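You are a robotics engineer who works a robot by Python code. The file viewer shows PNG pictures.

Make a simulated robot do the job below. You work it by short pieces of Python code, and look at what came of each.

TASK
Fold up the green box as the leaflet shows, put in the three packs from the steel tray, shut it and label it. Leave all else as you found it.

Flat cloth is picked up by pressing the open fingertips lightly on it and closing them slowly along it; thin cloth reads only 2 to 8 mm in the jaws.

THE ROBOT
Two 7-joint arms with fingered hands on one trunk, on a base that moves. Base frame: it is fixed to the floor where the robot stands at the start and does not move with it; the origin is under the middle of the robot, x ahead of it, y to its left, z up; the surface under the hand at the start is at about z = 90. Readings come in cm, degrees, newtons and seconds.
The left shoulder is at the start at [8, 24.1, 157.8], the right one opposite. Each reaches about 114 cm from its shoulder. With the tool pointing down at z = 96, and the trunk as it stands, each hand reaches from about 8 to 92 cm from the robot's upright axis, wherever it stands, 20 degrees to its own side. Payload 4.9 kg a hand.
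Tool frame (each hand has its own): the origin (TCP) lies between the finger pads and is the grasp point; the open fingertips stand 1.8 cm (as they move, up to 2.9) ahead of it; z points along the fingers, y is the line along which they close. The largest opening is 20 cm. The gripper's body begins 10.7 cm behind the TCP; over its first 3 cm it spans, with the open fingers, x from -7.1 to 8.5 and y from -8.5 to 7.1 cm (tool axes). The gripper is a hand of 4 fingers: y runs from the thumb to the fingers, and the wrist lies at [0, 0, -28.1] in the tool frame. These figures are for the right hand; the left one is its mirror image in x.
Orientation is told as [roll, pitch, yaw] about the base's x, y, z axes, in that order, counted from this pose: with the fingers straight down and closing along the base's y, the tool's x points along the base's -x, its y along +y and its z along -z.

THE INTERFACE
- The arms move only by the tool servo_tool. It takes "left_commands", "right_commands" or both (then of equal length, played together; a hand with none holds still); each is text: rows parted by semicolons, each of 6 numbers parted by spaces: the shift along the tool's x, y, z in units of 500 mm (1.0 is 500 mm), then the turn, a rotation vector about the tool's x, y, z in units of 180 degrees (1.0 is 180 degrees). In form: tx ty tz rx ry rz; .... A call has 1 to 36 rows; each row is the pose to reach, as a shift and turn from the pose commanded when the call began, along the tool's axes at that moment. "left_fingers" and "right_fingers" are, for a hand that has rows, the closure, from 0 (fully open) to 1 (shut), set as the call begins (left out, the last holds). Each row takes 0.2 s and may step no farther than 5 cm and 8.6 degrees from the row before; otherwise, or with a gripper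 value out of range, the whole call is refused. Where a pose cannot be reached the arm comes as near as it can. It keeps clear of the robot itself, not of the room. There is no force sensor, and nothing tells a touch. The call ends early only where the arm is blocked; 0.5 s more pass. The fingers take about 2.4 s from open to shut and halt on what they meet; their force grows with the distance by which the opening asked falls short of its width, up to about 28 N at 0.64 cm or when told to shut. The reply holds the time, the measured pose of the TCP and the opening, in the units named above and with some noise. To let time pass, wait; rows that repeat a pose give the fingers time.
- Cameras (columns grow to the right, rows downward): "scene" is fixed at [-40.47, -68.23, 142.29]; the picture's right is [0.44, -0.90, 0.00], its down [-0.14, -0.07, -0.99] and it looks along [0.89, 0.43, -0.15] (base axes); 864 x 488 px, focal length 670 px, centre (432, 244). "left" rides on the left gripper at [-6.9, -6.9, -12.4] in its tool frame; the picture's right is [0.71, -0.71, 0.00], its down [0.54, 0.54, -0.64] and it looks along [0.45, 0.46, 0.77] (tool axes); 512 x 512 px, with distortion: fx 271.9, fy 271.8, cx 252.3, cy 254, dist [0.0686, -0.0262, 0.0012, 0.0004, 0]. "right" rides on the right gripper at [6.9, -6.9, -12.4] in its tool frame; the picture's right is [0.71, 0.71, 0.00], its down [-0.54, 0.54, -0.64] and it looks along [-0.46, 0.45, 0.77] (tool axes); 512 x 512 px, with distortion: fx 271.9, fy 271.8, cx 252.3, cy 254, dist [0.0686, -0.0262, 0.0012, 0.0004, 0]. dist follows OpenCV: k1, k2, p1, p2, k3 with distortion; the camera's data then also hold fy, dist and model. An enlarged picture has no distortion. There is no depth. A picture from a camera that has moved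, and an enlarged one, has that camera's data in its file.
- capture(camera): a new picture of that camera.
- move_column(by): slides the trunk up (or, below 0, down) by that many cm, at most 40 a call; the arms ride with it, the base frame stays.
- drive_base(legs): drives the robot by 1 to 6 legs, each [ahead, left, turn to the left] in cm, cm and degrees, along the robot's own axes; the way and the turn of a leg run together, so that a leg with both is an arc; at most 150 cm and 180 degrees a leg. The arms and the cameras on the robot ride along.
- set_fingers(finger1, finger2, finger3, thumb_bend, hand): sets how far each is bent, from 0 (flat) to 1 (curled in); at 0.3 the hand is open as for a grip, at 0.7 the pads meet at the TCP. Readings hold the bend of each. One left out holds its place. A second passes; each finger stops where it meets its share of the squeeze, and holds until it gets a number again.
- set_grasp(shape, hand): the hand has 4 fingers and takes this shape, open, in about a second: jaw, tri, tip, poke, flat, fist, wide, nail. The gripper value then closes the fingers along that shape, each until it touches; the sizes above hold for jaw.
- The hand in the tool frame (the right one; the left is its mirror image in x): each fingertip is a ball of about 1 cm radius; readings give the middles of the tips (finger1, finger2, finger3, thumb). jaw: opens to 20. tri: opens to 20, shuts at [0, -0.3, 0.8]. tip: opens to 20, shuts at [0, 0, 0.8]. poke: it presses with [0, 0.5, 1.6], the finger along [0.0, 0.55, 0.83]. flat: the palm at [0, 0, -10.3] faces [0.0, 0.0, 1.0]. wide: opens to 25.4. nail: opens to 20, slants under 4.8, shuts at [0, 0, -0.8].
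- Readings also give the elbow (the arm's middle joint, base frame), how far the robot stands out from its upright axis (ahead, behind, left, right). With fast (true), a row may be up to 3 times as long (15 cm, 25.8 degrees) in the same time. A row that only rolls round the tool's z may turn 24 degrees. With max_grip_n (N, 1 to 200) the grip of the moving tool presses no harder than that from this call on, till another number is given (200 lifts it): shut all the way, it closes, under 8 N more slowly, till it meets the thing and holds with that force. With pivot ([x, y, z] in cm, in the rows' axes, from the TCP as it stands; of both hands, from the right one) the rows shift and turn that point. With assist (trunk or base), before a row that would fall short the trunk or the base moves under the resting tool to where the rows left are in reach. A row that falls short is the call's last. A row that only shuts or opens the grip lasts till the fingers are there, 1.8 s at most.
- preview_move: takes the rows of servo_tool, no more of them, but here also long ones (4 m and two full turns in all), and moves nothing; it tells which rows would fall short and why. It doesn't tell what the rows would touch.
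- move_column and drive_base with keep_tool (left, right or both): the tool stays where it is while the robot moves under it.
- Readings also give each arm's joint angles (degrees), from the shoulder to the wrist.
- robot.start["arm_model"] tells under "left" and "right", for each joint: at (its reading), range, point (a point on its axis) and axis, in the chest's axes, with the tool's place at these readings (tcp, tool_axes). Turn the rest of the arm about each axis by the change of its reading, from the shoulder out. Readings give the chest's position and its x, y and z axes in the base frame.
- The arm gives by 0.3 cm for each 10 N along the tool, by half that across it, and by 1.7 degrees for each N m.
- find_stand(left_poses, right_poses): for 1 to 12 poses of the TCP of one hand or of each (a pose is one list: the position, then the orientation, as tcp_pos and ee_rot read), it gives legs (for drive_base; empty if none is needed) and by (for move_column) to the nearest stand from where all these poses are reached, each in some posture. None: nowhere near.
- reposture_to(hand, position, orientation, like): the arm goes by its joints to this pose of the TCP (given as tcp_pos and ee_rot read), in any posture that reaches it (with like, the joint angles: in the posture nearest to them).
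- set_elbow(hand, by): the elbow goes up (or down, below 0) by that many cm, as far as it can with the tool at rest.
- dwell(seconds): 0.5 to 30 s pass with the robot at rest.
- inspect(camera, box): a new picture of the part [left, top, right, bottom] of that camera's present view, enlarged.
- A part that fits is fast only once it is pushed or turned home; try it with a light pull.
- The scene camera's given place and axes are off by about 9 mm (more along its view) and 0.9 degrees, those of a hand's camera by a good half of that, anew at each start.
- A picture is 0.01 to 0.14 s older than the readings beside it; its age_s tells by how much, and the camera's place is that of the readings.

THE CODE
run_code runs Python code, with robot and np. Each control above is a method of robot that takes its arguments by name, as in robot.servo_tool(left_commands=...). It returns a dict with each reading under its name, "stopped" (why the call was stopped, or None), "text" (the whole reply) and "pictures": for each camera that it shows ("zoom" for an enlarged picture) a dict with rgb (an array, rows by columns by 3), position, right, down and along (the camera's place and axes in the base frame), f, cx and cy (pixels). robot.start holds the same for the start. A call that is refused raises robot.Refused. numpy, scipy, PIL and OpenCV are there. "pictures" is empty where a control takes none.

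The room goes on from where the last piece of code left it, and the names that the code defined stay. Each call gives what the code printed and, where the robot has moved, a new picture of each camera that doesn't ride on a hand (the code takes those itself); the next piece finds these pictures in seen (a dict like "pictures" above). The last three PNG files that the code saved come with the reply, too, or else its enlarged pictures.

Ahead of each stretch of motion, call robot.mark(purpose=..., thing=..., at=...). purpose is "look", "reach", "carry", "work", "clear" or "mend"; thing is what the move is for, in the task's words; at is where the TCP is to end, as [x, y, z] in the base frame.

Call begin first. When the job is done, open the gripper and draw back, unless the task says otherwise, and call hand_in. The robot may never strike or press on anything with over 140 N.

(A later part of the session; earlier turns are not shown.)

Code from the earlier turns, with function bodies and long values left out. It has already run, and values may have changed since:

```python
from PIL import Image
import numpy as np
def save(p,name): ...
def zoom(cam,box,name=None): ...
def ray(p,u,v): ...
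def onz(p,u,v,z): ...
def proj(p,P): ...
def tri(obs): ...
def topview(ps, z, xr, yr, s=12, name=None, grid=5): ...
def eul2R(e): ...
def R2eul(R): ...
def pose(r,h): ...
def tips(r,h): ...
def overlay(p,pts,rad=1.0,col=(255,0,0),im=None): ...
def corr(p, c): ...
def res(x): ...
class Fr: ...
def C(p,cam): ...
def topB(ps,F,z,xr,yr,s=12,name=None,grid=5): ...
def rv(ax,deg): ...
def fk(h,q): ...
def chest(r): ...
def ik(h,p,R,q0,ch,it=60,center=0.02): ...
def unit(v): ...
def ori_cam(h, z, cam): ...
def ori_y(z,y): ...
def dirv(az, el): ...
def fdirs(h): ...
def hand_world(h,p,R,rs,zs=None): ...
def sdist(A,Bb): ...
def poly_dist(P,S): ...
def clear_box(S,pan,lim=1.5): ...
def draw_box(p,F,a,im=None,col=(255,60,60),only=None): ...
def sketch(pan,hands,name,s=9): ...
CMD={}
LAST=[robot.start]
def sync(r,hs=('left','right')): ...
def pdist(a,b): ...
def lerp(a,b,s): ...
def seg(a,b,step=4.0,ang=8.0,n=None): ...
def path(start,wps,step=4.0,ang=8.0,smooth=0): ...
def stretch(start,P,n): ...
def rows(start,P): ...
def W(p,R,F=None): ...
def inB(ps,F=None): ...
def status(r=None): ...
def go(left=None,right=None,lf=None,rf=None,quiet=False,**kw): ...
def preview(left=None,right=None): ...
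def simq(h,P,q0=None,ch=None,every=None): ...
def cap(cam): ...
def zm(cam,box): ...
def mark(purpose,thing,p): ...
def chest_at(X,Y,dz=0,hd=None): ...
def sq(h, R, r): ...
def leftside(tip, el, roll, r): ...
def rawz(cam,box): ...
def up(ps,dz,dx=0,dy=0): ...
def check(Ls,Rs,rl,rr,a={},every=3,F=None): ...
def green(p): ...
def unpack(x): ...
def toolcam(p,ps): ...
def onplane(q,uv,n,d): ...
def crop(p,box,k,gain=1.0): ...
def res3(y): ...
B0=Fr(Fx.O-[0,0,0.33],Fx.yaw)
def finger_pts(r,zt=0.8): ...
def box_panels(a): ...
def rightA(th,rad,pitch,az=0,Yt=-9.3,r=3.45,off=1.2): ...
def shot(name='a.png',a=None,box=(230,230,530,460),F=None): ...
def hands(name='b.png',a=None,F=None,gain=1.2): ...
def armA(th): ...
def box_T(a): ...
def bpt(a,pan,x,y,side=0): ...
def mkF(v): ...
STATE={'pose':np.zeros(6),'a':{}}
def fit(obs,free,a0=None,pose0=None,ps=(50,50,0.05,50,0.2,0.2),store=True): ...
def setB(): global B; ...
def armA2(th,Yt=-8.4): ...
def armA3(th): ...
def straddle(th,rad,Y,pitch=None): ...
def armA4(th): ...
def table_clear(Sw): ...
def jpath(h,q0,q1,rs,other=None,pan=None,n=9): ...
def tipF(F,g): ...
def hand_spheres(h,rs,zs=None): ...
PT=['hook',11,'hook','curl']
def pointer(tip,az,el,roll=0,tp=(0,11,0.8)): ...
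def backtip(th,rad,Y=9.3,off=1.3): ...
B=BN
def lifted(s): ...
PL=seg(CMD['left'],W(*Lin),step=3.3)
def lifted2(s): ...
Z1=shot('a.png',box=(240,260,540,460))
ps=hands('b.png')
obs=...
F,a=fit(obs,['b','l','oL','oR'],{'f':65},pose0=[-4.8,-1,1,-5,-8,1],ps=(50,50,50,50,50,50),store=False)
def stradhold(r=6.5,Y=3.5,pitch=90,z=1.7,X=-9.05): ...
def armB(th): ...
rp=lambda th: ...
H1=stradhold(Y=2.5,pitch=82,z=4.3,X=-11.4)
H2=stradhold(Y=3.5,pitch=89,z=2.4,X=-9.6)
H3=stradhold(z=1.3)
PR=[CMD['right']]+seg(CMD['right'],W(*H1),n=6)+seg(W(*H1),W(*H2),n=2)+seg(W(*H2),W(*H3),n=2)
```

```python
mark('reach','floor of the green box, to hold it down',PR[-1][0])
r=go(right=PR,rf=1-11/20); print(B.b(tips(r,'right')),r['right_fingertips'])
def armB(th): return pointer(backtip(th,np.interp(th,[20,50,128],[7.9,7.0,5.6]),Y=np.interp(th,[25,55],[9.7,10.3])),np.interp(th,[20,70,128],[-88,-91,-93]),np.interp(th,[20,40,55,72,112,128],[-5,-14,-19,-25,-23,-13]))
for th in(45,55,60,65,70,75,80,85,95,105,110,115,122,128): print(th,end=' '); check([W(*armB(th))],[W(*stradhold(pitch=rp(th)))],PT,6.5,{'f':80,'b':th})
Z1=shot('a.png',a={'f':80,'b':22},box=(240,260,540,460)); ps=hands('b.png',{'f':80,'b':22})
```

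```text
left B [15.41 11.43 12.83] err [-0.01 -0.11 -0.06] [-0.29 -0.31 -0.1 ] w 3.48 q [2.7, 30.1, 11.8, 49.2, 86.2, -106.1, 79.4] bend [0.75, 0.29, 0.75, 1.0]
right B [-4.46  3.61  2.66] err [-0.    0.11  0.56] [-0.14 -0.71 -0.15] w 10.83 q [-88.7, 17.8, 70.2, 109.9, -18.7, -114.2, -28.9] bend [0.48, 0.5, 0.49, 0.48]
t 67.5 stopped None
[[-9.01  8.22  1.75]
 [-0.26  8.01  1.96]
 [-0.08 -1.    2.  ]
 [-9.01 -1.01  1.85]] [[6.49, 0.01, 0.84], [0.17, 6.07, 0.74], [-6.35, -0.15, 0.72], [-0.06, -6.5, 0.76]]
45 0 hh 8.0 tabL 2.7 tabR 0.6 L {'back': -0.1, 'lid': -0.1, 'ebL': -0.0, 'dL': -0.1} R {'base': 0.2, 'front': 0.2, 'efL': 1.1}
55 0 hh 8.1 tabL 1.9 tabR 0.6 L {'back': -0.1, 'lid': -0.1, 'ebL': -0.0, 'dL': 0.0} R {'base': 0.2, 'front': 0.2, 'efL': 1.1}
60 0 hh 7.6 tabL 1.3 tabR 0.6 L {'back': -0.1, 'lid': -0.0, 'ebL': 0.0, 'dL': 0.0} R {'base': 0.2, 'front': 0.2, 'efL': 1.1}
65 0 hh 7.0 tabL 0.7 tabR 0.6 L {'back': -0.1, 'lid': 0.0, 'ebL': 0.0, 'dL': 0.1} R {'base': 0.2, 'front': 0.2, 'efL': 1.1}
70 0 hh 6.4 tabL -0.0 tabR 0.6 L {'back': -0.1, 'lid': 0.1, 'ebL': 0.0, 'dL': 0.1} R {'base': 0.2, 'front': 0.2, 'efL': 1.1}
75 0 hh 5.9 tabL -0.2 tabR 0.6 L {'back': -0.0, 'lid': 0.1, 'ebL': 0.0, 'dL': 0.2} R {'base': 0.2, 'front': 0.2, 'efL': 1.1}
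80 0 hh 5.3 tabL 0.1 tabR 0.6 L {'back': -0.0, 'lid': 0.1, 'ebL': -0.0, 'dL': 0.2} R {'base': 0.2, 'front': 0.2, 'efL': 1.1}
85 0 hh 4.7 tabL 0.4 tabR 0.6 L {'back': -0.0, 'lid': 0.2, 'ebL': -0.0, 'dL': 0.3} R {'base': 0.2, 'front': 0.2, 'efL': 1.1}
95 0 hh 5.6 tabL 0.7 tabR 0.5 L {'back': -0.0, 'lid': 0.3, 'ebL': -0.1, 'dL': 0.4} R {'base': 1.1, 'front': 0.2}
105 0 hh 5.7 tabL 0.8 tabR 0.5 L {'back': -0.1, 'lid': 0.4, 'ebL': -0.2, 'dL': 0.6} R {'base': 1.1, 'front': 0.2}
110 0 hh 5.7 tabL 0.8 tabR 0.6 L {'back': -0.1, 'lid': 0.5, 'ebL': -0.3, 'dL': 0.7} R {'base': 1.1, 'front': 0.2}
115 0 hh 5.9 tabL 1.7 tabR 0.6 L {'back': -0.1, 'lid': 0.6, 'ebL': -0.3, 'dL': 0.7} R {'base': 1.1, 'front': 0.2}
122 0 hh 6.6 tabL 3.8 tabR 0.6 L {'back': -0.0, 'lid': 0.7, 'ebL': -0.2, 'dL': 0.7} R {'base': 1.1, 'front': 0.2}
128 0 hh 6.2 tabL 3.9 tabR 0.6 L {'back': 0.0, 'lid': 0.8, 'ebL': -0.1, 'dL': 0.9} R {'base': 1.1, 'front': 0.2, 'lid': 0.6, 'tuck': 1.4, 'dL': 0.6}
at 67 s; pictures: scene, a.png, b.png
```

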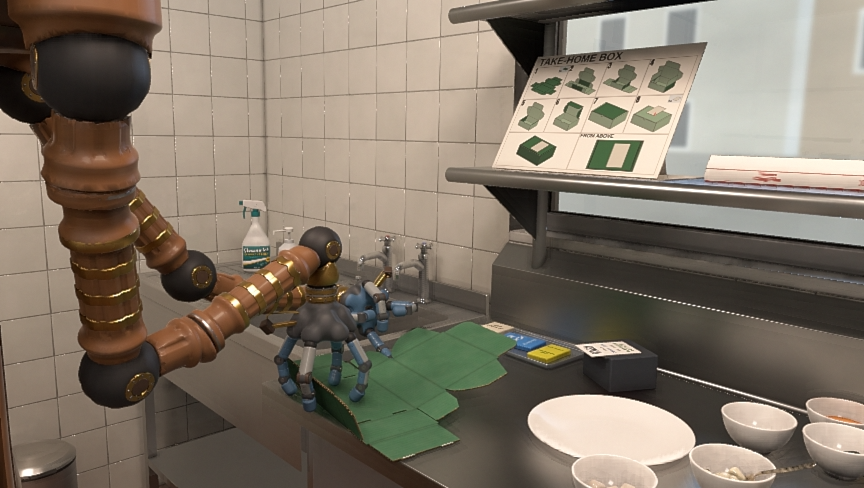

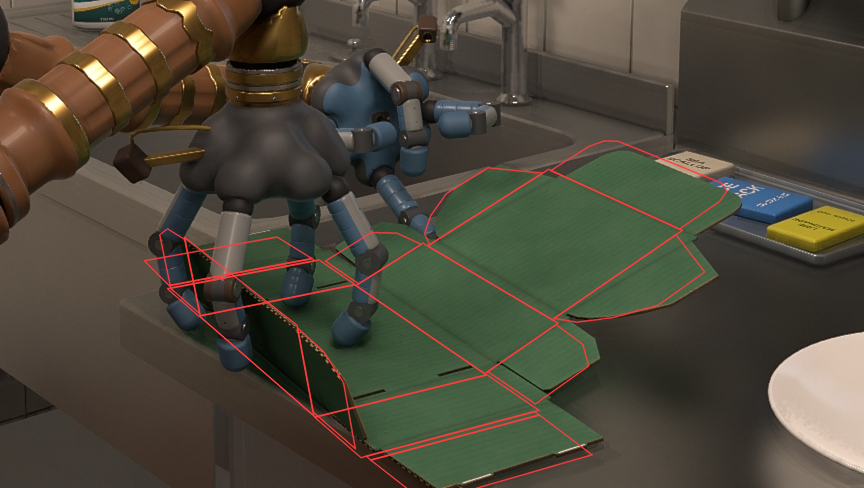

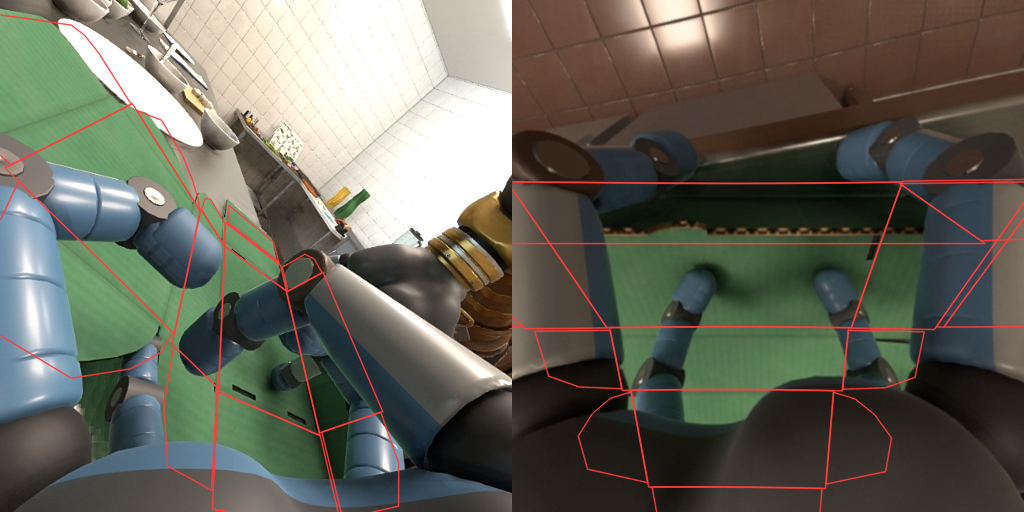

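```python
print(B0.b(LAST[0]['right_elbow']))
obs=[(Z1,(603,440),'iR',6.5,-26.2,1),(Z1,(455,371),'base',3.75,-10.6,1),(Z1,(560,446),'iR',3.8,-26.35,1),(Z1,(477,478),'iR',-3.8,-26.35,1),(Z1,(499,362),'base',7.3,-11.1,1),(Z1,(600,357),'ebR',12.5,-17.6,1),(Z1,(719,275),'dR',25.2,-16.4,1),(Z1,(492,166),'dL',25.2,16.4,1),(Z1,(693,235),'lid',28.1,-10.05,1),
(ps[0],(244,393),'base',3.75,10.6,1),(ps[0],(296,418),'base',-3.75,10.6,1),(ps[1],(362,244),'base',-3.75,10.6,1),(ps[1],(195,232),'front',-14.35,1.0,0),(Z1,(335,370),'efR',-12.5,-17.6,0)]
F,a=fit(obs,['b','l','f'],{'f':75,'b':20},ps=(50,50,.5,50,3,2)); setB()
print(B.b(tips(LAST[0],'left')[1]),B.b(tips(LAST[0],'right')))
Image.fromarray(draw_box(Z1,F,a)).save('a.png')
```

```text
[-48.07  -6.63  16.93]
pose [-4.25 -1.04  0.41 -3.77 -0.26 -0.43] {'b': (np.float64(17.7), np.float64(1.8)), 'l': (np.float64(0.0), np.float64(2.3)), 'f': (np.float64(68.6), np.float64(1.5))} res mm [0.6 1.2 8.6 0.7 1.3 0.9 2.9 7.7 0.3 1.  0.7 1.6 3.8 7.5]
[15.11  9.24  2.01] [[-9.91  8.14  1.75]
 [-1.16  7.89  1.96]
 [-1.02 -1.12  2.  ]
 [-9.96 -1.09  1.85]]
at 67 s; pictures: a.png
```

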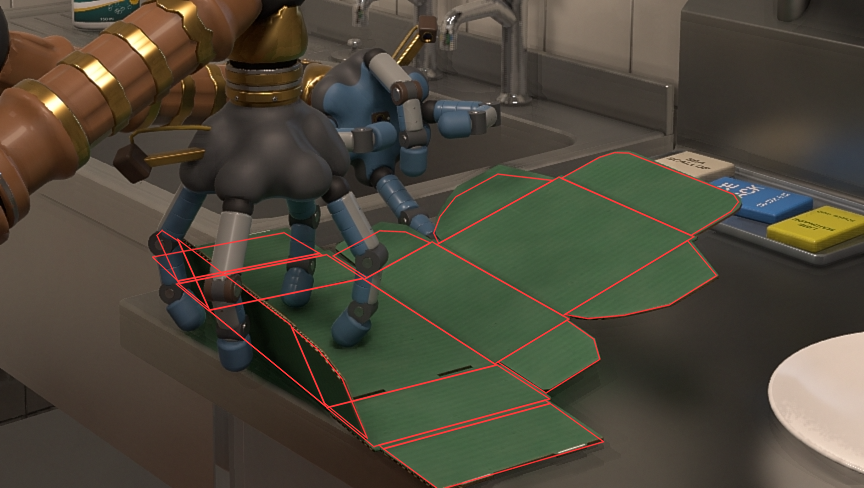

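```python
pR,RR=inB(CMD['right']); piv=np.array([-9.95,3.5,1.3])
def rpiv(pitch,dz=0):
    Rr=rv([0,1,0],-(90-pitch)); return piv+Rr@(pR-piv)+[0,0,dz],Rr@RR
def armB(th): return pointer(backtip(th,np.interp(th,[18,50,128],[8.0,7.0,5.6]),Y=np.interp(th,[20,55],[9.4,10.2]))+[0,0,0.15],np.interp(th,[20,70,128],[-88,-91,-93]),np.interp(th,[20,40,55,72,112,128],[-5,-14,-19,-23,-22,-14]))
seq=[(24,90),(32,90),(42,90),(53,90),(65,90),(77,90),(88,88),(97,81),(105,73),(112,65),(119,58),(125,53),(127,51),(120,51),(106,53),(92,58),(78,64),(66,70),(57,76),(52,80)]
PL=[W(*armB(t)) for t,p in seq]; PR=[W(*rpiv(p,np.interp(p,[80,90],[0.6,0]))) for t,p in seq]
for (t,p),l,r_ in list(zip(seq,PL,PR))[2::2]: print(t,p,end=' '); check([l],[r_],PT,6.5,{'f':75,'b':t})
print(np.max([pdist(a,b) for a,b in zip([CMD['left']]+PL,PL)],0),np.max([pdist(a,b) for a,b in zip([CMD['right']]+PR,PR)],0))
simq('right',PR,every=3);simq('left',PL,every=4); preview(PL,PR)
```

```text
42 90 0 hh 8.4 tabL 2.6 tabR 0.1 L {'back': -0.2, 'lid': -0.2, 'ebL': -0.1, 'dL': -0.2} R {'base': -0.2, 'front': 0.9, 'efL': 1.4}
65 90 0 hh 7.8 tabL 1.4 tabR 0.1 L {'back': -0.1, 'lid': -0.1, 'ebL': -0.1, 'dL': -0.0} R {'base': -0.2, 'front': 0.9, 'efL': 1.4}
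88 88 0 hh 5.5 tabL 1.5 tabR 0.3 L {'back': -0.0, 'lid': 0.1, 'ebL': -0.0, 'dL': 0.2} R {'base': 0.3, 'front': 1.0}
105 73 0 hh 6.0 tabL 1.6 tabR 0.7 L {'back': -0.0, 'lid': 0.4, 'ebL': -0.2, 'dL': 0.5} R {'front': 0.9}
119 58 0 hh 5.8 tabL 3.1 tabR 0.7 L {'back': 0.0, 'lid': 0.6, 'ebL': -0.2, 'dL': 0.7} R {'front': 0.9}
127 51 0 hh 5.9 tabL 4.0 tabR 0.7 L {'back': 0.1, 'lid': 0.7, 'ebL': -0.1, 'dL': 0.9} R {'front': 0.9, 'lid': 0.4, 'tuck': 1.5, 'dL': 0.4}
106 53 0 hh 7.4 tabL 1.6 tabR 0.7 L {'back': -0.0, 'lid': 0.4, 'ebL': -0.2, 'dL': 0.5} R {'front': 0.9}
78 64 0 hh 8.7 tabL 1.2 tabR 0.7 L {'back': -0.1, 'lid': 0.0, 'ebL': -0.0, 'dL': -0.1} R {'front': 0.9}
57 76 0 hh 8.5 tabL 2.0 tabR 0.7 L {'back': -0.2, 'lid': -0.2, 'ebL': -0.1, 'dL': -0.1} R {'front': 0.9}
[1.53 4.31] [0.98 8.  ]
  right 0 [ -94.   32.   88.  109.  -34. -107.  -45.] 0.0 0.0 elbow [-46.   1.  21.]
  right 3 [-92.  51. 101. 109. -50. -93. -60.] 0.0 0.0 elbow [-46.  11.  30.]
  right 6 [-92.  58. 106. 110. -54. -86. -64.] 0.0 0.0 elbow [-46.  14.  34.]
  right 9 [-94.  82. 129. 122. -40. -44. -91.] 0.0 0.0 elbow [-50.  21.  50.]
  right 12 [ -99.   84.  137.  125.   -9.  -32. -113.] 0.0 0.0 elbow [-54.  20.  52.]
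  right 15 [ -96.   84.  134.  124.  -25.  -37. -102.] 0.0 0.0 elbow [-51.  21.  52.]
  right 18 [-88.  82. 125. 118. -55. -53. -84.] 0.0 0.0 elbow [-45.  21.  50.]
  right 19 [-85.  82. 124. 116. -59. -56. -82.] 0.0 0.0 elbow [-43.  21.  51.]
  left 0 [  10.   30.   -2.   47.   95. -102.   79.] 0.0 0.0 elbow [-25.  31.  23.]
  left 4 [  29.   34.  -44.   42.  133. -101.   72.] 0.0 0.0 elbow [-26.  37.  24.]
  left 8 [ 40.  30. -56.  53. 136. -98.  75.] 0.0 0.0 elbow [-30.  39.  22.]
  left 12 [ 47.  27. -59.  64. 127. -95.  81.] 0.0 0.0 elbow [-34.  40.  20.]
  left 16 [ 34.  34. -54.  45. 140. -99.  71.] 0.0 0.0 elbow [-27.  39.  23.]
  left 19 [ 30.  36. -50.  42. 135. -97.  71.] 0.0 0.0 elbow [-25.  38.  25.]
every row is in reach
left fingertips at the last pose, as now bent (base frame): [[88.9, 8.2, 104.0], [82.2, 2.8, 95.0], [82.9, 11.8, 103.9], [85.8, 9.9, 100.3]]
right fingertips at the last pose, as now bent (base frame): [[61.5, 12.9, 91.7], [68.8, 8.3, 93.3], [64.3, 0.4, 93.3], [56.8, 5.0, 91.7]]
at 67 s; pictures: scene
```

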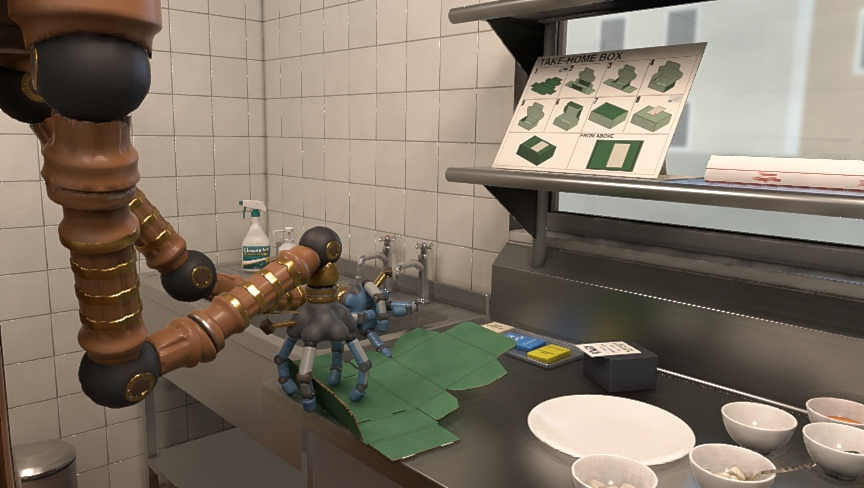

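```python
mark('work','back wall of the green box',PL[12][0])
r=go(PL,PR); print(B.b(tips(r,'right')),B.b(tips(r,'left')[1]),B0.b(r['right_elbow']))
Z1=shot('a.png',a={'f':72,'b':58},box=(240,220,560,470)); ps=hands('b.png',{'f':72,'b':58})
```

```text
left B [12.52 14.44 15.32] err [-0.    0.15 -0.06] [-0.2  -0.6   0.08] w 3.48 q [4.5, 30.1, 13.1, 43.9, 96.5, -112.1, 78.2] bend [0.75, 0.3, 0.75, 1.0]
right B [-5.53  3.45  3.71] err [0.06 0.05 0.22] [ 0.19 -0.17  0.22] w 10.99 q [-79.4, 4.3, 48.8, 116.6, -9.5, -110.5, -14.3] bend [0.48, 0.48, 0.48, 0.48]
t 72.0 stopped None
[[-9.88  8.06  2.09]
 [-0.94  8.03  3.87]
 [-0.92 -1.07  3.73]
 [-9.8  -1.04  2.11]] [12.92 10.07  5.38] [-47.95 -15.96  14.54]
at 72 s; pictures: scene, a.png, b.png
```

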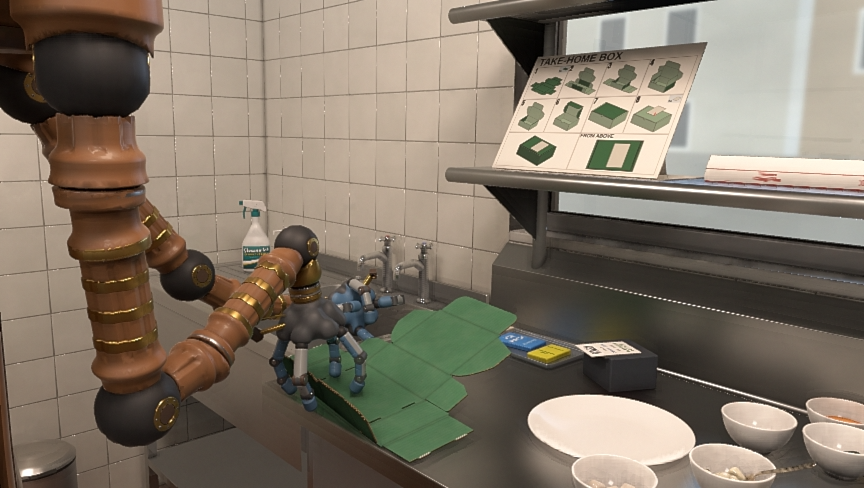

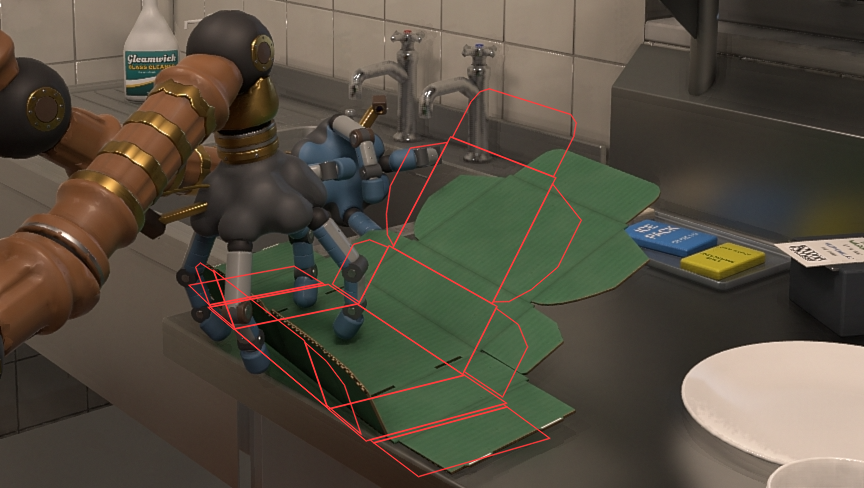

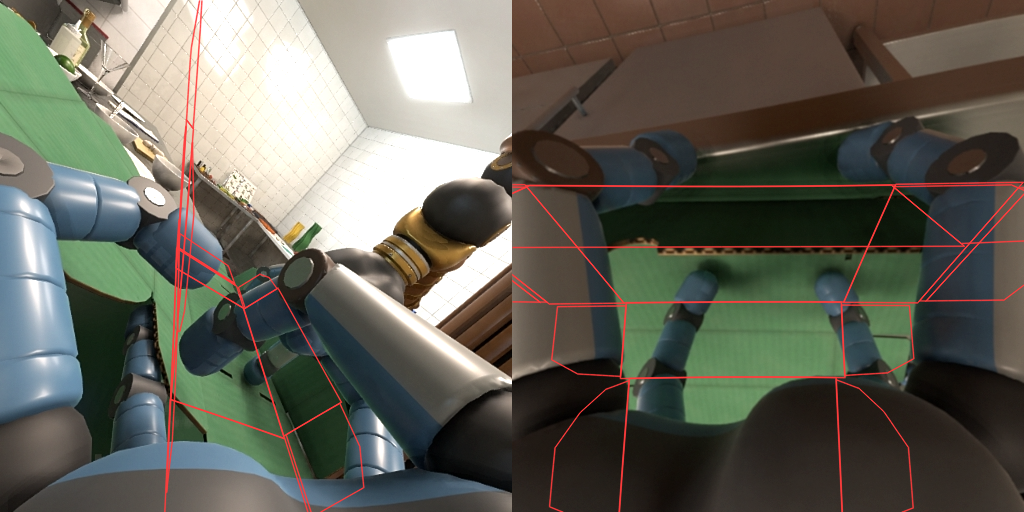

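```python
Z2=shot('b.png',box=(300,285,530,470)); Z3=shot('c.png',box=(310,370,480,470))
```

```text
at 72 s; pictures: b.png, c.png
```

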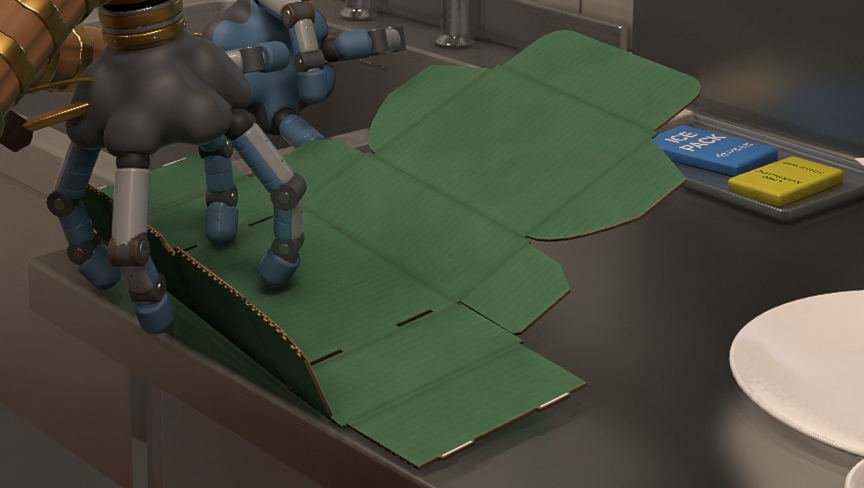

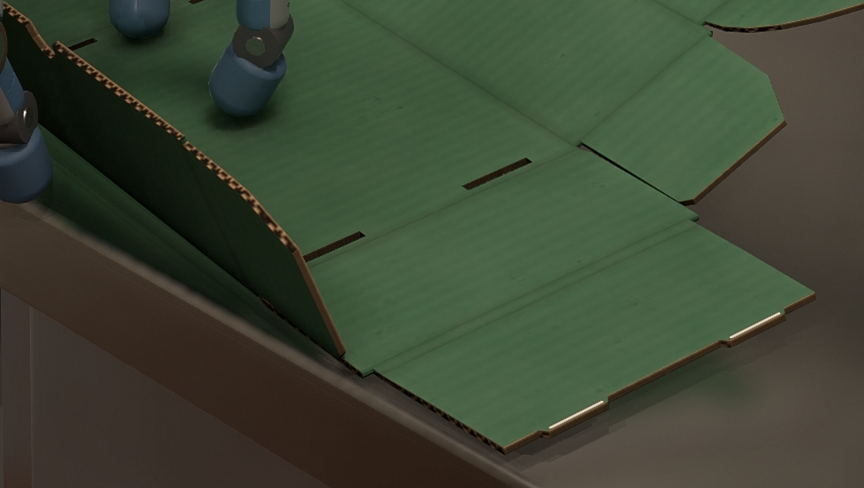

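```python
obs=[(Z3,(815,294),'iR',6.5,-26.2,1),(Z3,(505,447),'iR',-6.5,-26.2,1),(Z3,(498,173),'base',3.75,-10.6,1),(Z3,(581,145),'base',7.3,-11.1,1),(Z3,(784,123),'ebR',12.5,-17.6,1),(Z3,(300,250),'efR',-12.5,-17.6,0),(Z3,(184,139),'front',-14.3,-10.9,0),(Z3,(363,372),'oR',-7.2,-18.45,1),(Z2,(685,180),'dR',25.2,-16.4,1),(Z2,(431,65),'dL',25.2,16.4,1),(Z2,(653,134),'lid',28.1,-10.05,1),(Z2,(371,151),'lid',14.5,10.05,1),(Z2,(529,237),'lid',14.5,-10.05,1),(Z2,(329,139),'ebL',12.5,17.6,1),
(ps[0],(226,374),'base',3.75,10.6,1),(ps[0],(267,394),'base',-3.75,10.6,1),(ps[1],(145,251),'front',-14.35,1.0,0),(ps[0],(174,397),'ebL',12.5,17.6,1)]
F,a=fit(obs,['b','l','f','oR','ebL'],{'f':70,'b':25},ps=(50,50,50,50,50,50),store=False)
for nm,pt in(('lid crease L',('back',14.35,10.9)),('front hinge L',('base',-7.15,11)),('front hinge R',('base',-7.15,-11)),('back hinge L',('base',7.15,11)),('back hinge R',('base',7.15,-11))): print(nm,B.b(F.w(bpt(a,*pt,-1))))
print(F.b(tips(LAST[0],'left')[1]),F.b(tips(LAST[0],'right')))
Image.fromarray(draw_box(Z2,F,a)).save('a.png')
```

```text
pose [-3.6  -2.46  1.74 -0.77 -8.75  2.57] {'b': (np.float64(17.7), np.float64(1.5)), 'l': (np.float64(-1.8), np.float64(1.8)), 'f': (np.float64(74.8), np.float64(1.1)), 'oR': (np.float64(2.9), np.float64(0.5)), 'ebL': (np.float64(2.1), np.float64(1.7))} res mm [ 0.4  0.8  0.7  0.5  0.4  0.9  0.3  1.6  0.8  3.   1.2  2.5  4.1 20.7  5.1  5.6  3.8  1.5]
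lid crease L [13.77 10.22  6.6 ]
front hinge L [-7.05  9.33  1.15]
front hinge R [ -5.73 -12.83   0.17]
back hinge L [ 7.21 10.08  3.35]
back hinge R [  8.52 -12.08   2.36]
[13.17 10.86  1.17] [[ -9.95  10.05   1.44]
 [ -0.85   9.58   1.86]
 [ -1.32   0.49   2.2 ]
 [-10.33   0.98   1.93]]
at 72 s; pictures: a.png
```

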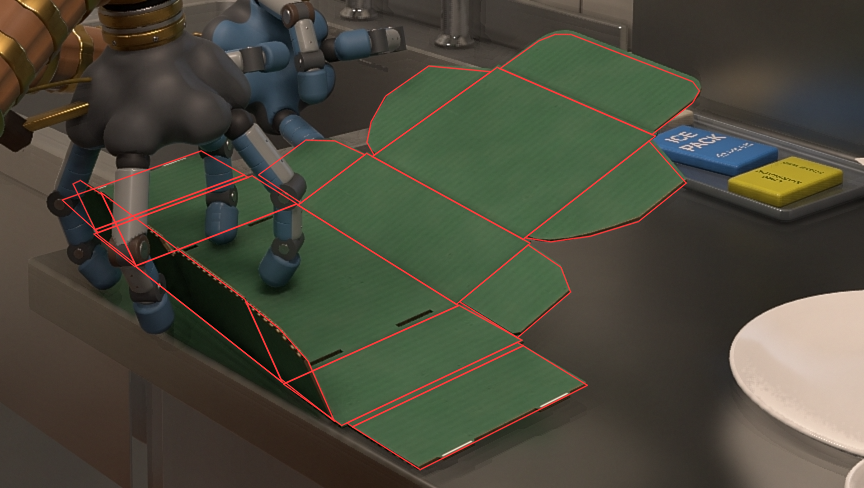

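```python
STATE['pose']=np.array([-3.55,-2.4,0,-0.6,0,0.]); STATE['a']={'f':75,'b':20}; setB()
def stradhold(r=8,Y=3,pitch=91.5,z=1.6,X=-8.95):
    R=ori_cam('right',dirv(0,pitch),dirv(0,pitch+90)); fw=-dirv(0,pitch+90)
    return np.array([X,Y,z])+fw*r/2**.5-R[:,2]*0.8,R
def armB(th,Y=9.2,dx=0): return pointer(backtip(th,np.interp(th,[18,50,135],[7.9,7.0,5.8]),Y=Y)+[dx,0,0.15],np.interp(th,[20,70,128],[-88,-91,-93]),np.interp(th,[20,40,55,72,112,135],[-5,-14,-19,-23,-22,-14]))
def ikbest(h,ps,q0,ch): return ik(h,*ps,q0,ch,it=80,center=0.0)
for dz in(0,3,5):
    ch=chest(LAST[0]); ch=(ch[0]+[0,0,dz],ch[1]); print('dz',dz)
    q=LAST[0]['left_joint angles']
    for t in(52,25,45,72,105,135):
        q,e,a_,pts=ikbest('left',W(*armB(t)),q,ch); print('  L',t,q.round(0),round(e,1),round(a_,1))
    q,e,a_,pts=ikbest('right',W(*stradhold()),LAST[0]['right_joint angles'],ch); print('  R',q.round(0),round(e,1),round(a_,1),B0.b(pts[3]))
for th in(25,45,65,75,85,95,100,105): print(th,end=' '); check([W(*armB(th))],[W(*stradhold())],PT,8,{'f':82,'b':th})
print(B.b(tips(LAST[0],'right')),B.b(tips(LAST[0],'left')[1]))
```

```text
dz 0
  L 52 [  -3.   28.   25.   49.   92. -110.   80.] 0.0 0.0
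  L 25 [  -9.   30.   34.   53.   77. -108.   80.] 0.0 0.0
  L 45 [  -5.   29.   28.   49.   88. -110.   80.] 0.0 0.0
  L 72 [  -1.   26.   21.   49.  100. -111.   81.] 0.0 0.0
  L 105 [  -4.   20.   22.   59.  102. -111.   86.] 0.0 0.0
  L 135 [  -9.   16.   26.   71.   96. -110.   90.] 0.0 0.0
  R [ -77.   20.   64.  106.  -19. -115.  -37.] 0.0 0.0 [-44.95  -5.87  17.43]
dz 3
  L 52 [  -0.   31.   22.   40.   90. -111.   74.] 0.0 0.0
  L 25 [  -7.   32.   34.   45.   74. -108.   74.] 0.0 0.0
  L 45 [  -2.   31.   25.   41.   86. -110.   74.] 0.0 0.0
  L 72 [   2.   29.   16.   40.   98. -112.   75.] 0.0 0.0
  L 105 [  -0.   22.   18.   52.  101. -112.   80.] 0.0 0.0
  L 135 [  -6.   17.   23.   65.   95. -111.   85.] 0.0 0.0
  R [ -70.   14.   53.  103.  -12. -113.  -30.] 0.0 0.0 [-44.65  -9.81  19.23]
dz 5
  L 52 [   2.   33.   20.   32.   88. -111.   68.] 0.0 0.0
  L 25 [  -5.   33.   33.   39.   72. -108.   70.] 0.0 0.0
  L 45 [   1.   33.   24.   33.   84. -110.   68.] 0.0 0.0
  L 72 [   5.   31.   13.   32.   97. -113.   69.] 0.0 0.0
  L 105 [   2.   23.   15.   47.  100. -113.   76.] 0.0 0.0
  L 135 [  -4.   17.   22.   61.   94. -111.   81.] 0.0 0.0
  R [ -70.   13.   53.  101.  -10. -110.  -29.] 0.0 0.0 [-44.87 -10.65  20.97]
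25 0 hh 5.8 tabL 1.2 tabR 0.2 L {'back': -0.2, 'lid': -0.3, 'ebL': -0.2, 'dL': -0.3} R {'base': -0.2, 'front': 0.0, 'efL': 0.6}
45 0 hh 7.1 tabL 2.8 tabR 0.2 L {'back': -0.2, 'lid': -0.2, 'ebL': -0.1, 'dL': -0.5} R {'base': -0.2, 'front': 0.0, 'efL': 0.6}
65 0 hh 5.3 tabL 1.5 tabR 0.2 L {'back': -0.1, 'lid': -0.1, 'ebL': 0.1, 'dL': -0.0} R {'base': -0.2, 'front': 0.0, 'efL': 0.6}
75 0 hh 4.2 tabL 1.1 tabR 0.2 L {'back': -0.1, 'lid': -0.0, 'ebL': 0.1, 'dL': -0.9} R {'base': -0.2, 'front': 0.0, 'efL': 0.6}
85 0 hh 3.0 tabL 1.5 tabR 0.2 L {'back': -0.0, 'lid': 0.1, 'ebL': -0.0, 'dL': -0.5} R {'base': -0.2, 'front': 0.0, 'efL': 0.6}
95 0 hh 1.9 tabL 1.8 tabR 0.2 L {'back': -0.0, 'lid': 0.2, 'ebL': -0.1, 'dL': 0.4} R {'base': -0.2, 'front': 0.0, 'back': 1.5, 'lid': 1.4, 'efL': 0.6, 'dL': 1.5}
100 0 hh 1.4 tabL 1.8 tabR 0.2 L {'back': -0.0, 'lid': 0.2, 'ebL': -0.1, 'dL': 0.0} R {'base': -0.2, 'front': 0.0, 'back': 0.9, 'lid': 0.7, 'tuck': 1.2, 'efL': 0.6, 'ebL': 1.2, 'dL': 0.8}
105 0 hh 0.9 tabL 1.8 tabR 0.2 L {'back': -0.0, 'lid': 0.3, 'ebL': -0.2, 'dL': -0.1} R {'base': -0.2, 'front': 0.0, 'back': 0.3, 'lid': -0.2, 'tuck': -1.0, 'efL': 0.6, 'ebL': 0.8, 'dL': 0.1}
[[-10.14   9.94   2.09]
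 [ -1.21   9.43   3.87]
 [ -1.7    0.33   3.73]
 [-10.56   0.86   2.11]] [12.74 10.7   5.38]
at 72 s; pictures: none, as the robot has not moved
```

```python
mark('mend','floor of the green box, to hold it down near the back crease',W(*stradhold())[0])
r=robot.move_column(by=4.5,keep_tool='both'); LAST[0]=r; status(r)
PR=seg(CMD['right'],W(*stradhold(pitch=86,z=2.5,X=-9.9,Y=3.6)),n=3)+seg(W(*stradhold(pitch=86,z=2.5,X=-9.9,Y=3.6)),W(*stradhold(z=1.6)),n=4)
Lt=pointer([14.5,9.5,2.3],-88,-5)
PL=seg(CMD['left'],W(*pointer([14.2,10.4,2.6],-88,-7)),n=4)+seg(W(*pointer([14.2,10.4,2.6],-88,-7)),W(*Lt),n=3)
check(PL,PR,PT,lambda i:min(8,6.5+0.8*i),{'f':75,'b':20},every=2); preview(PL,PR)
r=go(PL,PR,rf=0.3); print(B.b(tips(r,'right')),B.b(tips(r,'left')[1]),B0.b(r['right_elbow']))
Z2=shot('a.png',a={'f':80,'b':20},box=(300,285,530,470)); ps=hands('b.png',{'f':80,'b':20})
```

```text
left B [12.65 15.08 15.16] err [ 0.07  0.15 -0.22] [-0.33 -0.58  0.08] w 3.48 q [7.9, 37.3, 10.2, 23.6, 91.6, -113.2, 64.3] bend [0.75, 0.3, 0.75, 1.0]
right B [-5.99  4.97  3.47] err [ 0.12 -0.08 -0.02] [-0.11 -0.3   0.31] w 10.99 q [-82.6, 1.3, 50.6, 112.2, -7.3, -104.5, -11.1] bend [0.48, 0.48, 0.48, 0.48]
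t 73.4 stopped None
0 hh 7.8 tabL 2.7 tabR 1.0 L {'back': 0.7, 'lid': 1.0, 'ebL': 0.2, 'dL': 0.9} R {'front': 0.6, 'efL': 1.1}
2 hh 6.2 tabL 1.7 tabR 1.4 L {'back': -0.7, 'lid': -0.6, 'ebL': -0.9, 'dL': -0.6} R {'front': 0.4, 'efL': 0.7}
4 hh 5.7 tabL 1.2 tabR 0.9 L {'back': -1.1, 'lid': -1.1, 'ebL': -1.0, 'dL': -1.1} R {'base': 0.8, 'front': -0.1, 'efL': 0.4}
6 hh 5.6 tabL 1.1 tabR 0.2 L {'back': -0.8, 'lid': -0.8, 'ebL': -0.8, 'dL': -0.9} R {'base': -0.2, 'front': -0.8, 'efL': 0.1}
every row is in reach
left fingertips at the last pose, as now bent (base frame): [[88.8, 4.7, 102.6], [83.4, 0.7, 92.2], [82.5, 7.7, 102.5], [85.9, 6.9, 99.0]]
right fingertips at the last pose, as now bent (base frame): [[62.5, 9.7, 91.4], [70.6, 5.5, 91.1], [66.4, -2.6, 91.1], [58.3, 1.6, 91.4]]
left B [14.33 11.57 13.14] err [-0.11  0.31 -0.05] [-0.19 -0.31 -0.1 ] w 3.45 q [4.1, 28.4, 9.4, 45.9, 87.5, -101.3, 74.0] bend [0.75, 0.3, 0.75, 1.0]
right B [-3.16  3.11  2.64] err [0.12 0.11 0.39] [-0.07 -0.58  0.  ] w 13.8 q [-71.7, 12.7, 53.7, 102.8, -10.7, -110.7, -28.9] bend [0.42, 0.42, 0.42, 0.42]
t 75.3 stopped None
[[-8.69  8.69  1.9 ]
 [ 2.37  8.64  1.7 ]
 [ 2.33 -2.59  1.78]
 [-8.83 -2.59  1.92]] [14.84  9.53  2.46] [-44.94 -11.28  20.6 ]
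at 75 s; pictures: scene, a.png, b.png
```

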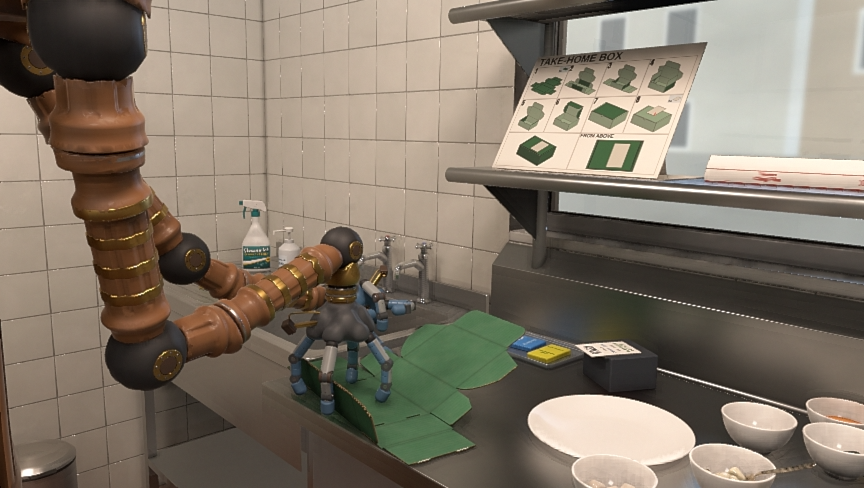

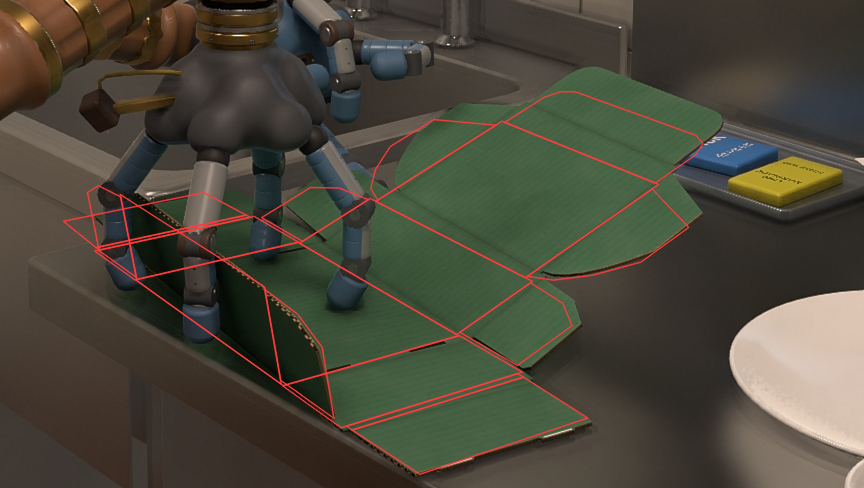

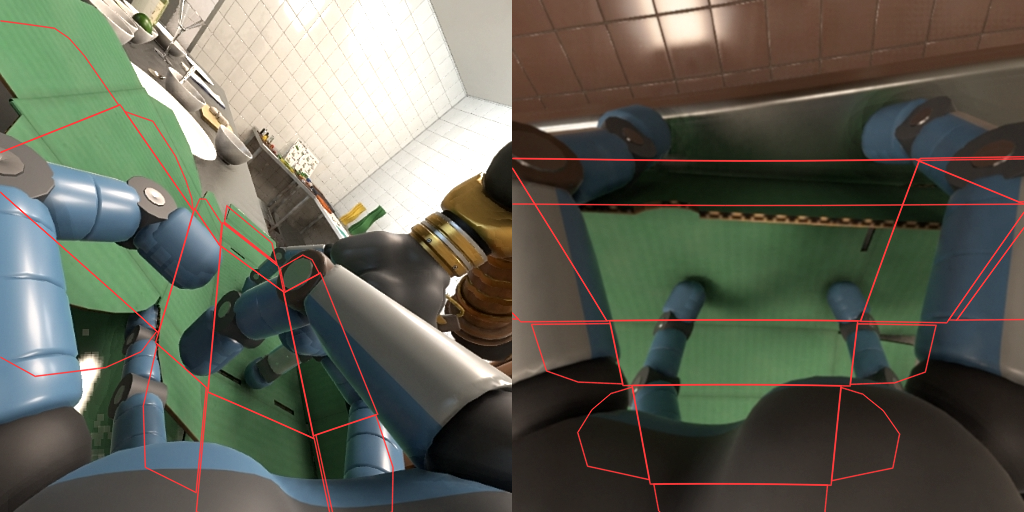

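```python
obs=[(Z2,(592,424),'iR',6.5,-26.2,1),(Z2,(416,471),'iR',-6.5,-26.2,1),(Z2,(427,347),'base',3.75,-10.6,1),(Z2,(470,339),'base',7.3,-11.1,1),(Z2,(581,322),'ebR',12.5,-17.6,1),(Z2,(702,216),'dR',25.2,-16.4,1),(Z2,(459,103),'dL',25.2,16.4,1),(Z2,(674,171),'lid',28.1,-10.05,1),(Z2,(325,241),'base',7.3,11.1,1),(Z2,(322,348),'efR',-12.5,-17.6,0),
(ps[0],(230,377),'base',3.75,10.6,1),(ps[0],(285,408),'base',-3.75,10.6,1),(ps[1],(356,240),'base',-3.75,10.6,1),(ps[1],(187,213),'front',-14.35,1.0,0),(ps[0],(238,255),'base',3.75,-10.6,1)]
F,a=fit(obs,['b','l','f','dL'],{'f':80,'b':25},ps=(50,50,.3,50,1,1)); setB()
print(B.b(tips(LAST[0],'left')[1]),B.b(tips(LAST[0],'right')),LAST[0]['left_fingertips'])
z=zm('left',[60,250,260,450]); im=np.clip(z['rgb']*1.5,0,255).astype(np.uint8); Image.fromarray(np.hstack([im,draw_box(z,F,a,overlay(z,tips(LAST[0],'left')[1],im=im.copy()))])).save('a.png')
Image.fromarray(draw_box(Z2,F,a)).save('b.png')
```

```text
pose [-2.79 -3.47  0.25 -3.96  1.16 -0.05] {'b': (np.float64(29.8), np.float64(1.9)), 'l': (np.float64(-5.6), np.float64(2.4)), 'f': (np.float64(73.9), np.float64(1.9)), 'dL': (np.float64(1.7), np.float64(1.7))} res mm [0.5 1.2 1.4 2.3 0.7 0.2 0.8 1.2 0.7 3.5 1.6 1.  3.9 2.7 2.9]
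[13.42 11.41  2.46] [[-10.02   9.19   1.9 ]
 [  1.03   9.79   1.7 ]
 [  1.65  -1.43   1.78]
 [ -9.5   -2.09   1.92]] [[-3.53, 0.02, -3.85], [-0.39, 10.82, 1.07], [3.4, 0.05, -3.9], [0.02, 3.48, -4.92]]
at 75 s; pictures: a.png, b.png
```

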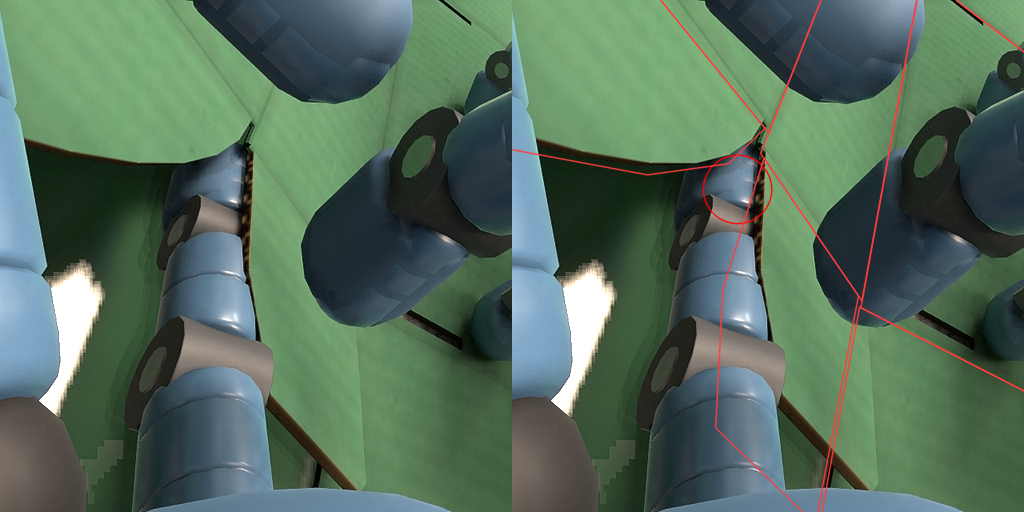

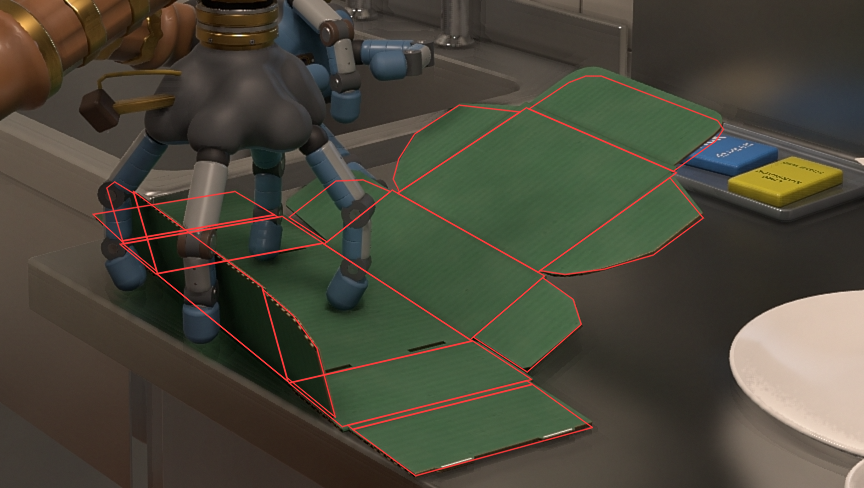

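```python
def armB(th,Y=9.3,dx=0): return pointer(backtip(th,np.interp(th,[18,50,135],[7.7,7.0,5.9]),Y=Y)+[dx,0,0.15],np.interp(th,[20,70,128],[-88,-92,-94]),np.interp(th,[20,40,55,72,112,135],[-6,-15,-20,-24,-23,-14]))
PL=[W(*pointer([14.3,11.3,1.8],-88,-6)),W(*pointer([14.7,10.3,1.7],-88,-6)),W(*pointer([14.7,9.2,1.7],-88,-6))]+[W(*armB(t,dx=-np.interp(t,[40,100],[0,0.6]))) for t in(24,33,43,54,66,78,90,99,103)]
for i,t in((2,19),(5,43),(7,66),(8,78),(11,103)): check([PL[i]],[CMD['right']],PT,8,{'f':78,'b':t})
preview(PL)
mark('work','back wall of the green box',PL[-1][0])
r=go(PL); print(B.b(tips(r,'right')),B.b(tips(r,'left')[1]),r['left_fingertips'][1],r['right_fingertips'])
Z2=shot('a.png',a={'f':80,'b':95},box=(250,240,530,470)); ps=hands('b.png',{'f':80,'b':95})
```

```text
0 hh 4.7 tabL 0.4 tabR 0.2 L {'back': -0.3, 'lid': -0.3, 'ebL': -0.6, 'dL': -0.3} R {'base': -0.2, 'front': 0.2, 'efL': 1.2, 'oL': 0.5}
0 hh 6.6 tabL 2.6 tabR 0.2 L {'back': -0.2, 'lid': -0.2, 'ebL': -0.0, 'dL': -0.1} R {'base': -0.2, 'front': 0.2, 'efL': 1.2, 'oL': 0.5}
0 hh 6.4 tabL 0.9 tabR 0.2 L {'back': -0.4, 'lid': -0.3, 'ebL': -0.1, 'dL': -0.0} R {'base': -0.2, 'front': 0.2, 'efL': 1.2, 'oL': 0.5}
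0 hh 4.9 tabL 0.8 tabR 0.2 L {'back': -0.4, 'lid': -0.3, 'ebL': -0.3, 'dL': -0.9} R {'base': -0.2, 'front': 0.2, 'efL': 1.2, 'oL': 0.5}
0 hh 2.0 tabL 1.3 tabR 0.2 L {'back': -0.6, 'lid': -0.4, 'ebL': -0.7, 'dL': -0.1} R {'base': -0.2, 'front': 0.2, 'back': 1.1, 'lid': 0.9, 'tuck': 0.9, 'efL': 1.2, 'oL': 0.5}
left hand would fall short: row 6, 7, 8 (row 6: the arm is stretched; short by 1.2 cm and 4.0 degrees; another posture of the arm reaches the last pose; with assist the robot looks for a place from which the rows are in reach)
left fingertips at the last pose, as now bent (base frame): [[84.2, 8.0, 104.8], [76.7, 2.4, 96.9], [78.5, 11.9, 104.8], [81.0, 9.6, 101.2]]
left B [14.11 12.52 13.81] err [ 7.37 -1.85 -2.9 ] [11.32 -0.39  4.3 ] w 3.47 q [6.6, 44.4, 3.4, 11.7, 91.2, -105.4, 57.3] bend [0.75, 0.3, 0.75, 1.0]
right B [-4.12  3.94  2.62] err [0.16 0.12 0.37] [ 0.25 -0.71 -0.  ] w 14.0 q [-71.9, 12.5, 53.8, 102.7, -10.3, -110.4, -28.7] bend [0.42, 0.42, 0.42, 0.42]
t 77.3 stopped None
[[-9.97  9.19  1.89]
 [ 1.22  9.91  1.76]
 [ 1.93 -1.39  1.77]
 [-9.45 -2.09  1.86]] [14.61  9.25  3.44] [-0.39, 10.82, 1.07] [[7.85, 0.04, 0.82], [-0.03, 8.02, 0.8], [-8.07, 0.04, 0.75], [-0.03, -8.04, 0.81]]
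at 77 s; pictures: scene, a.png, b.png
```

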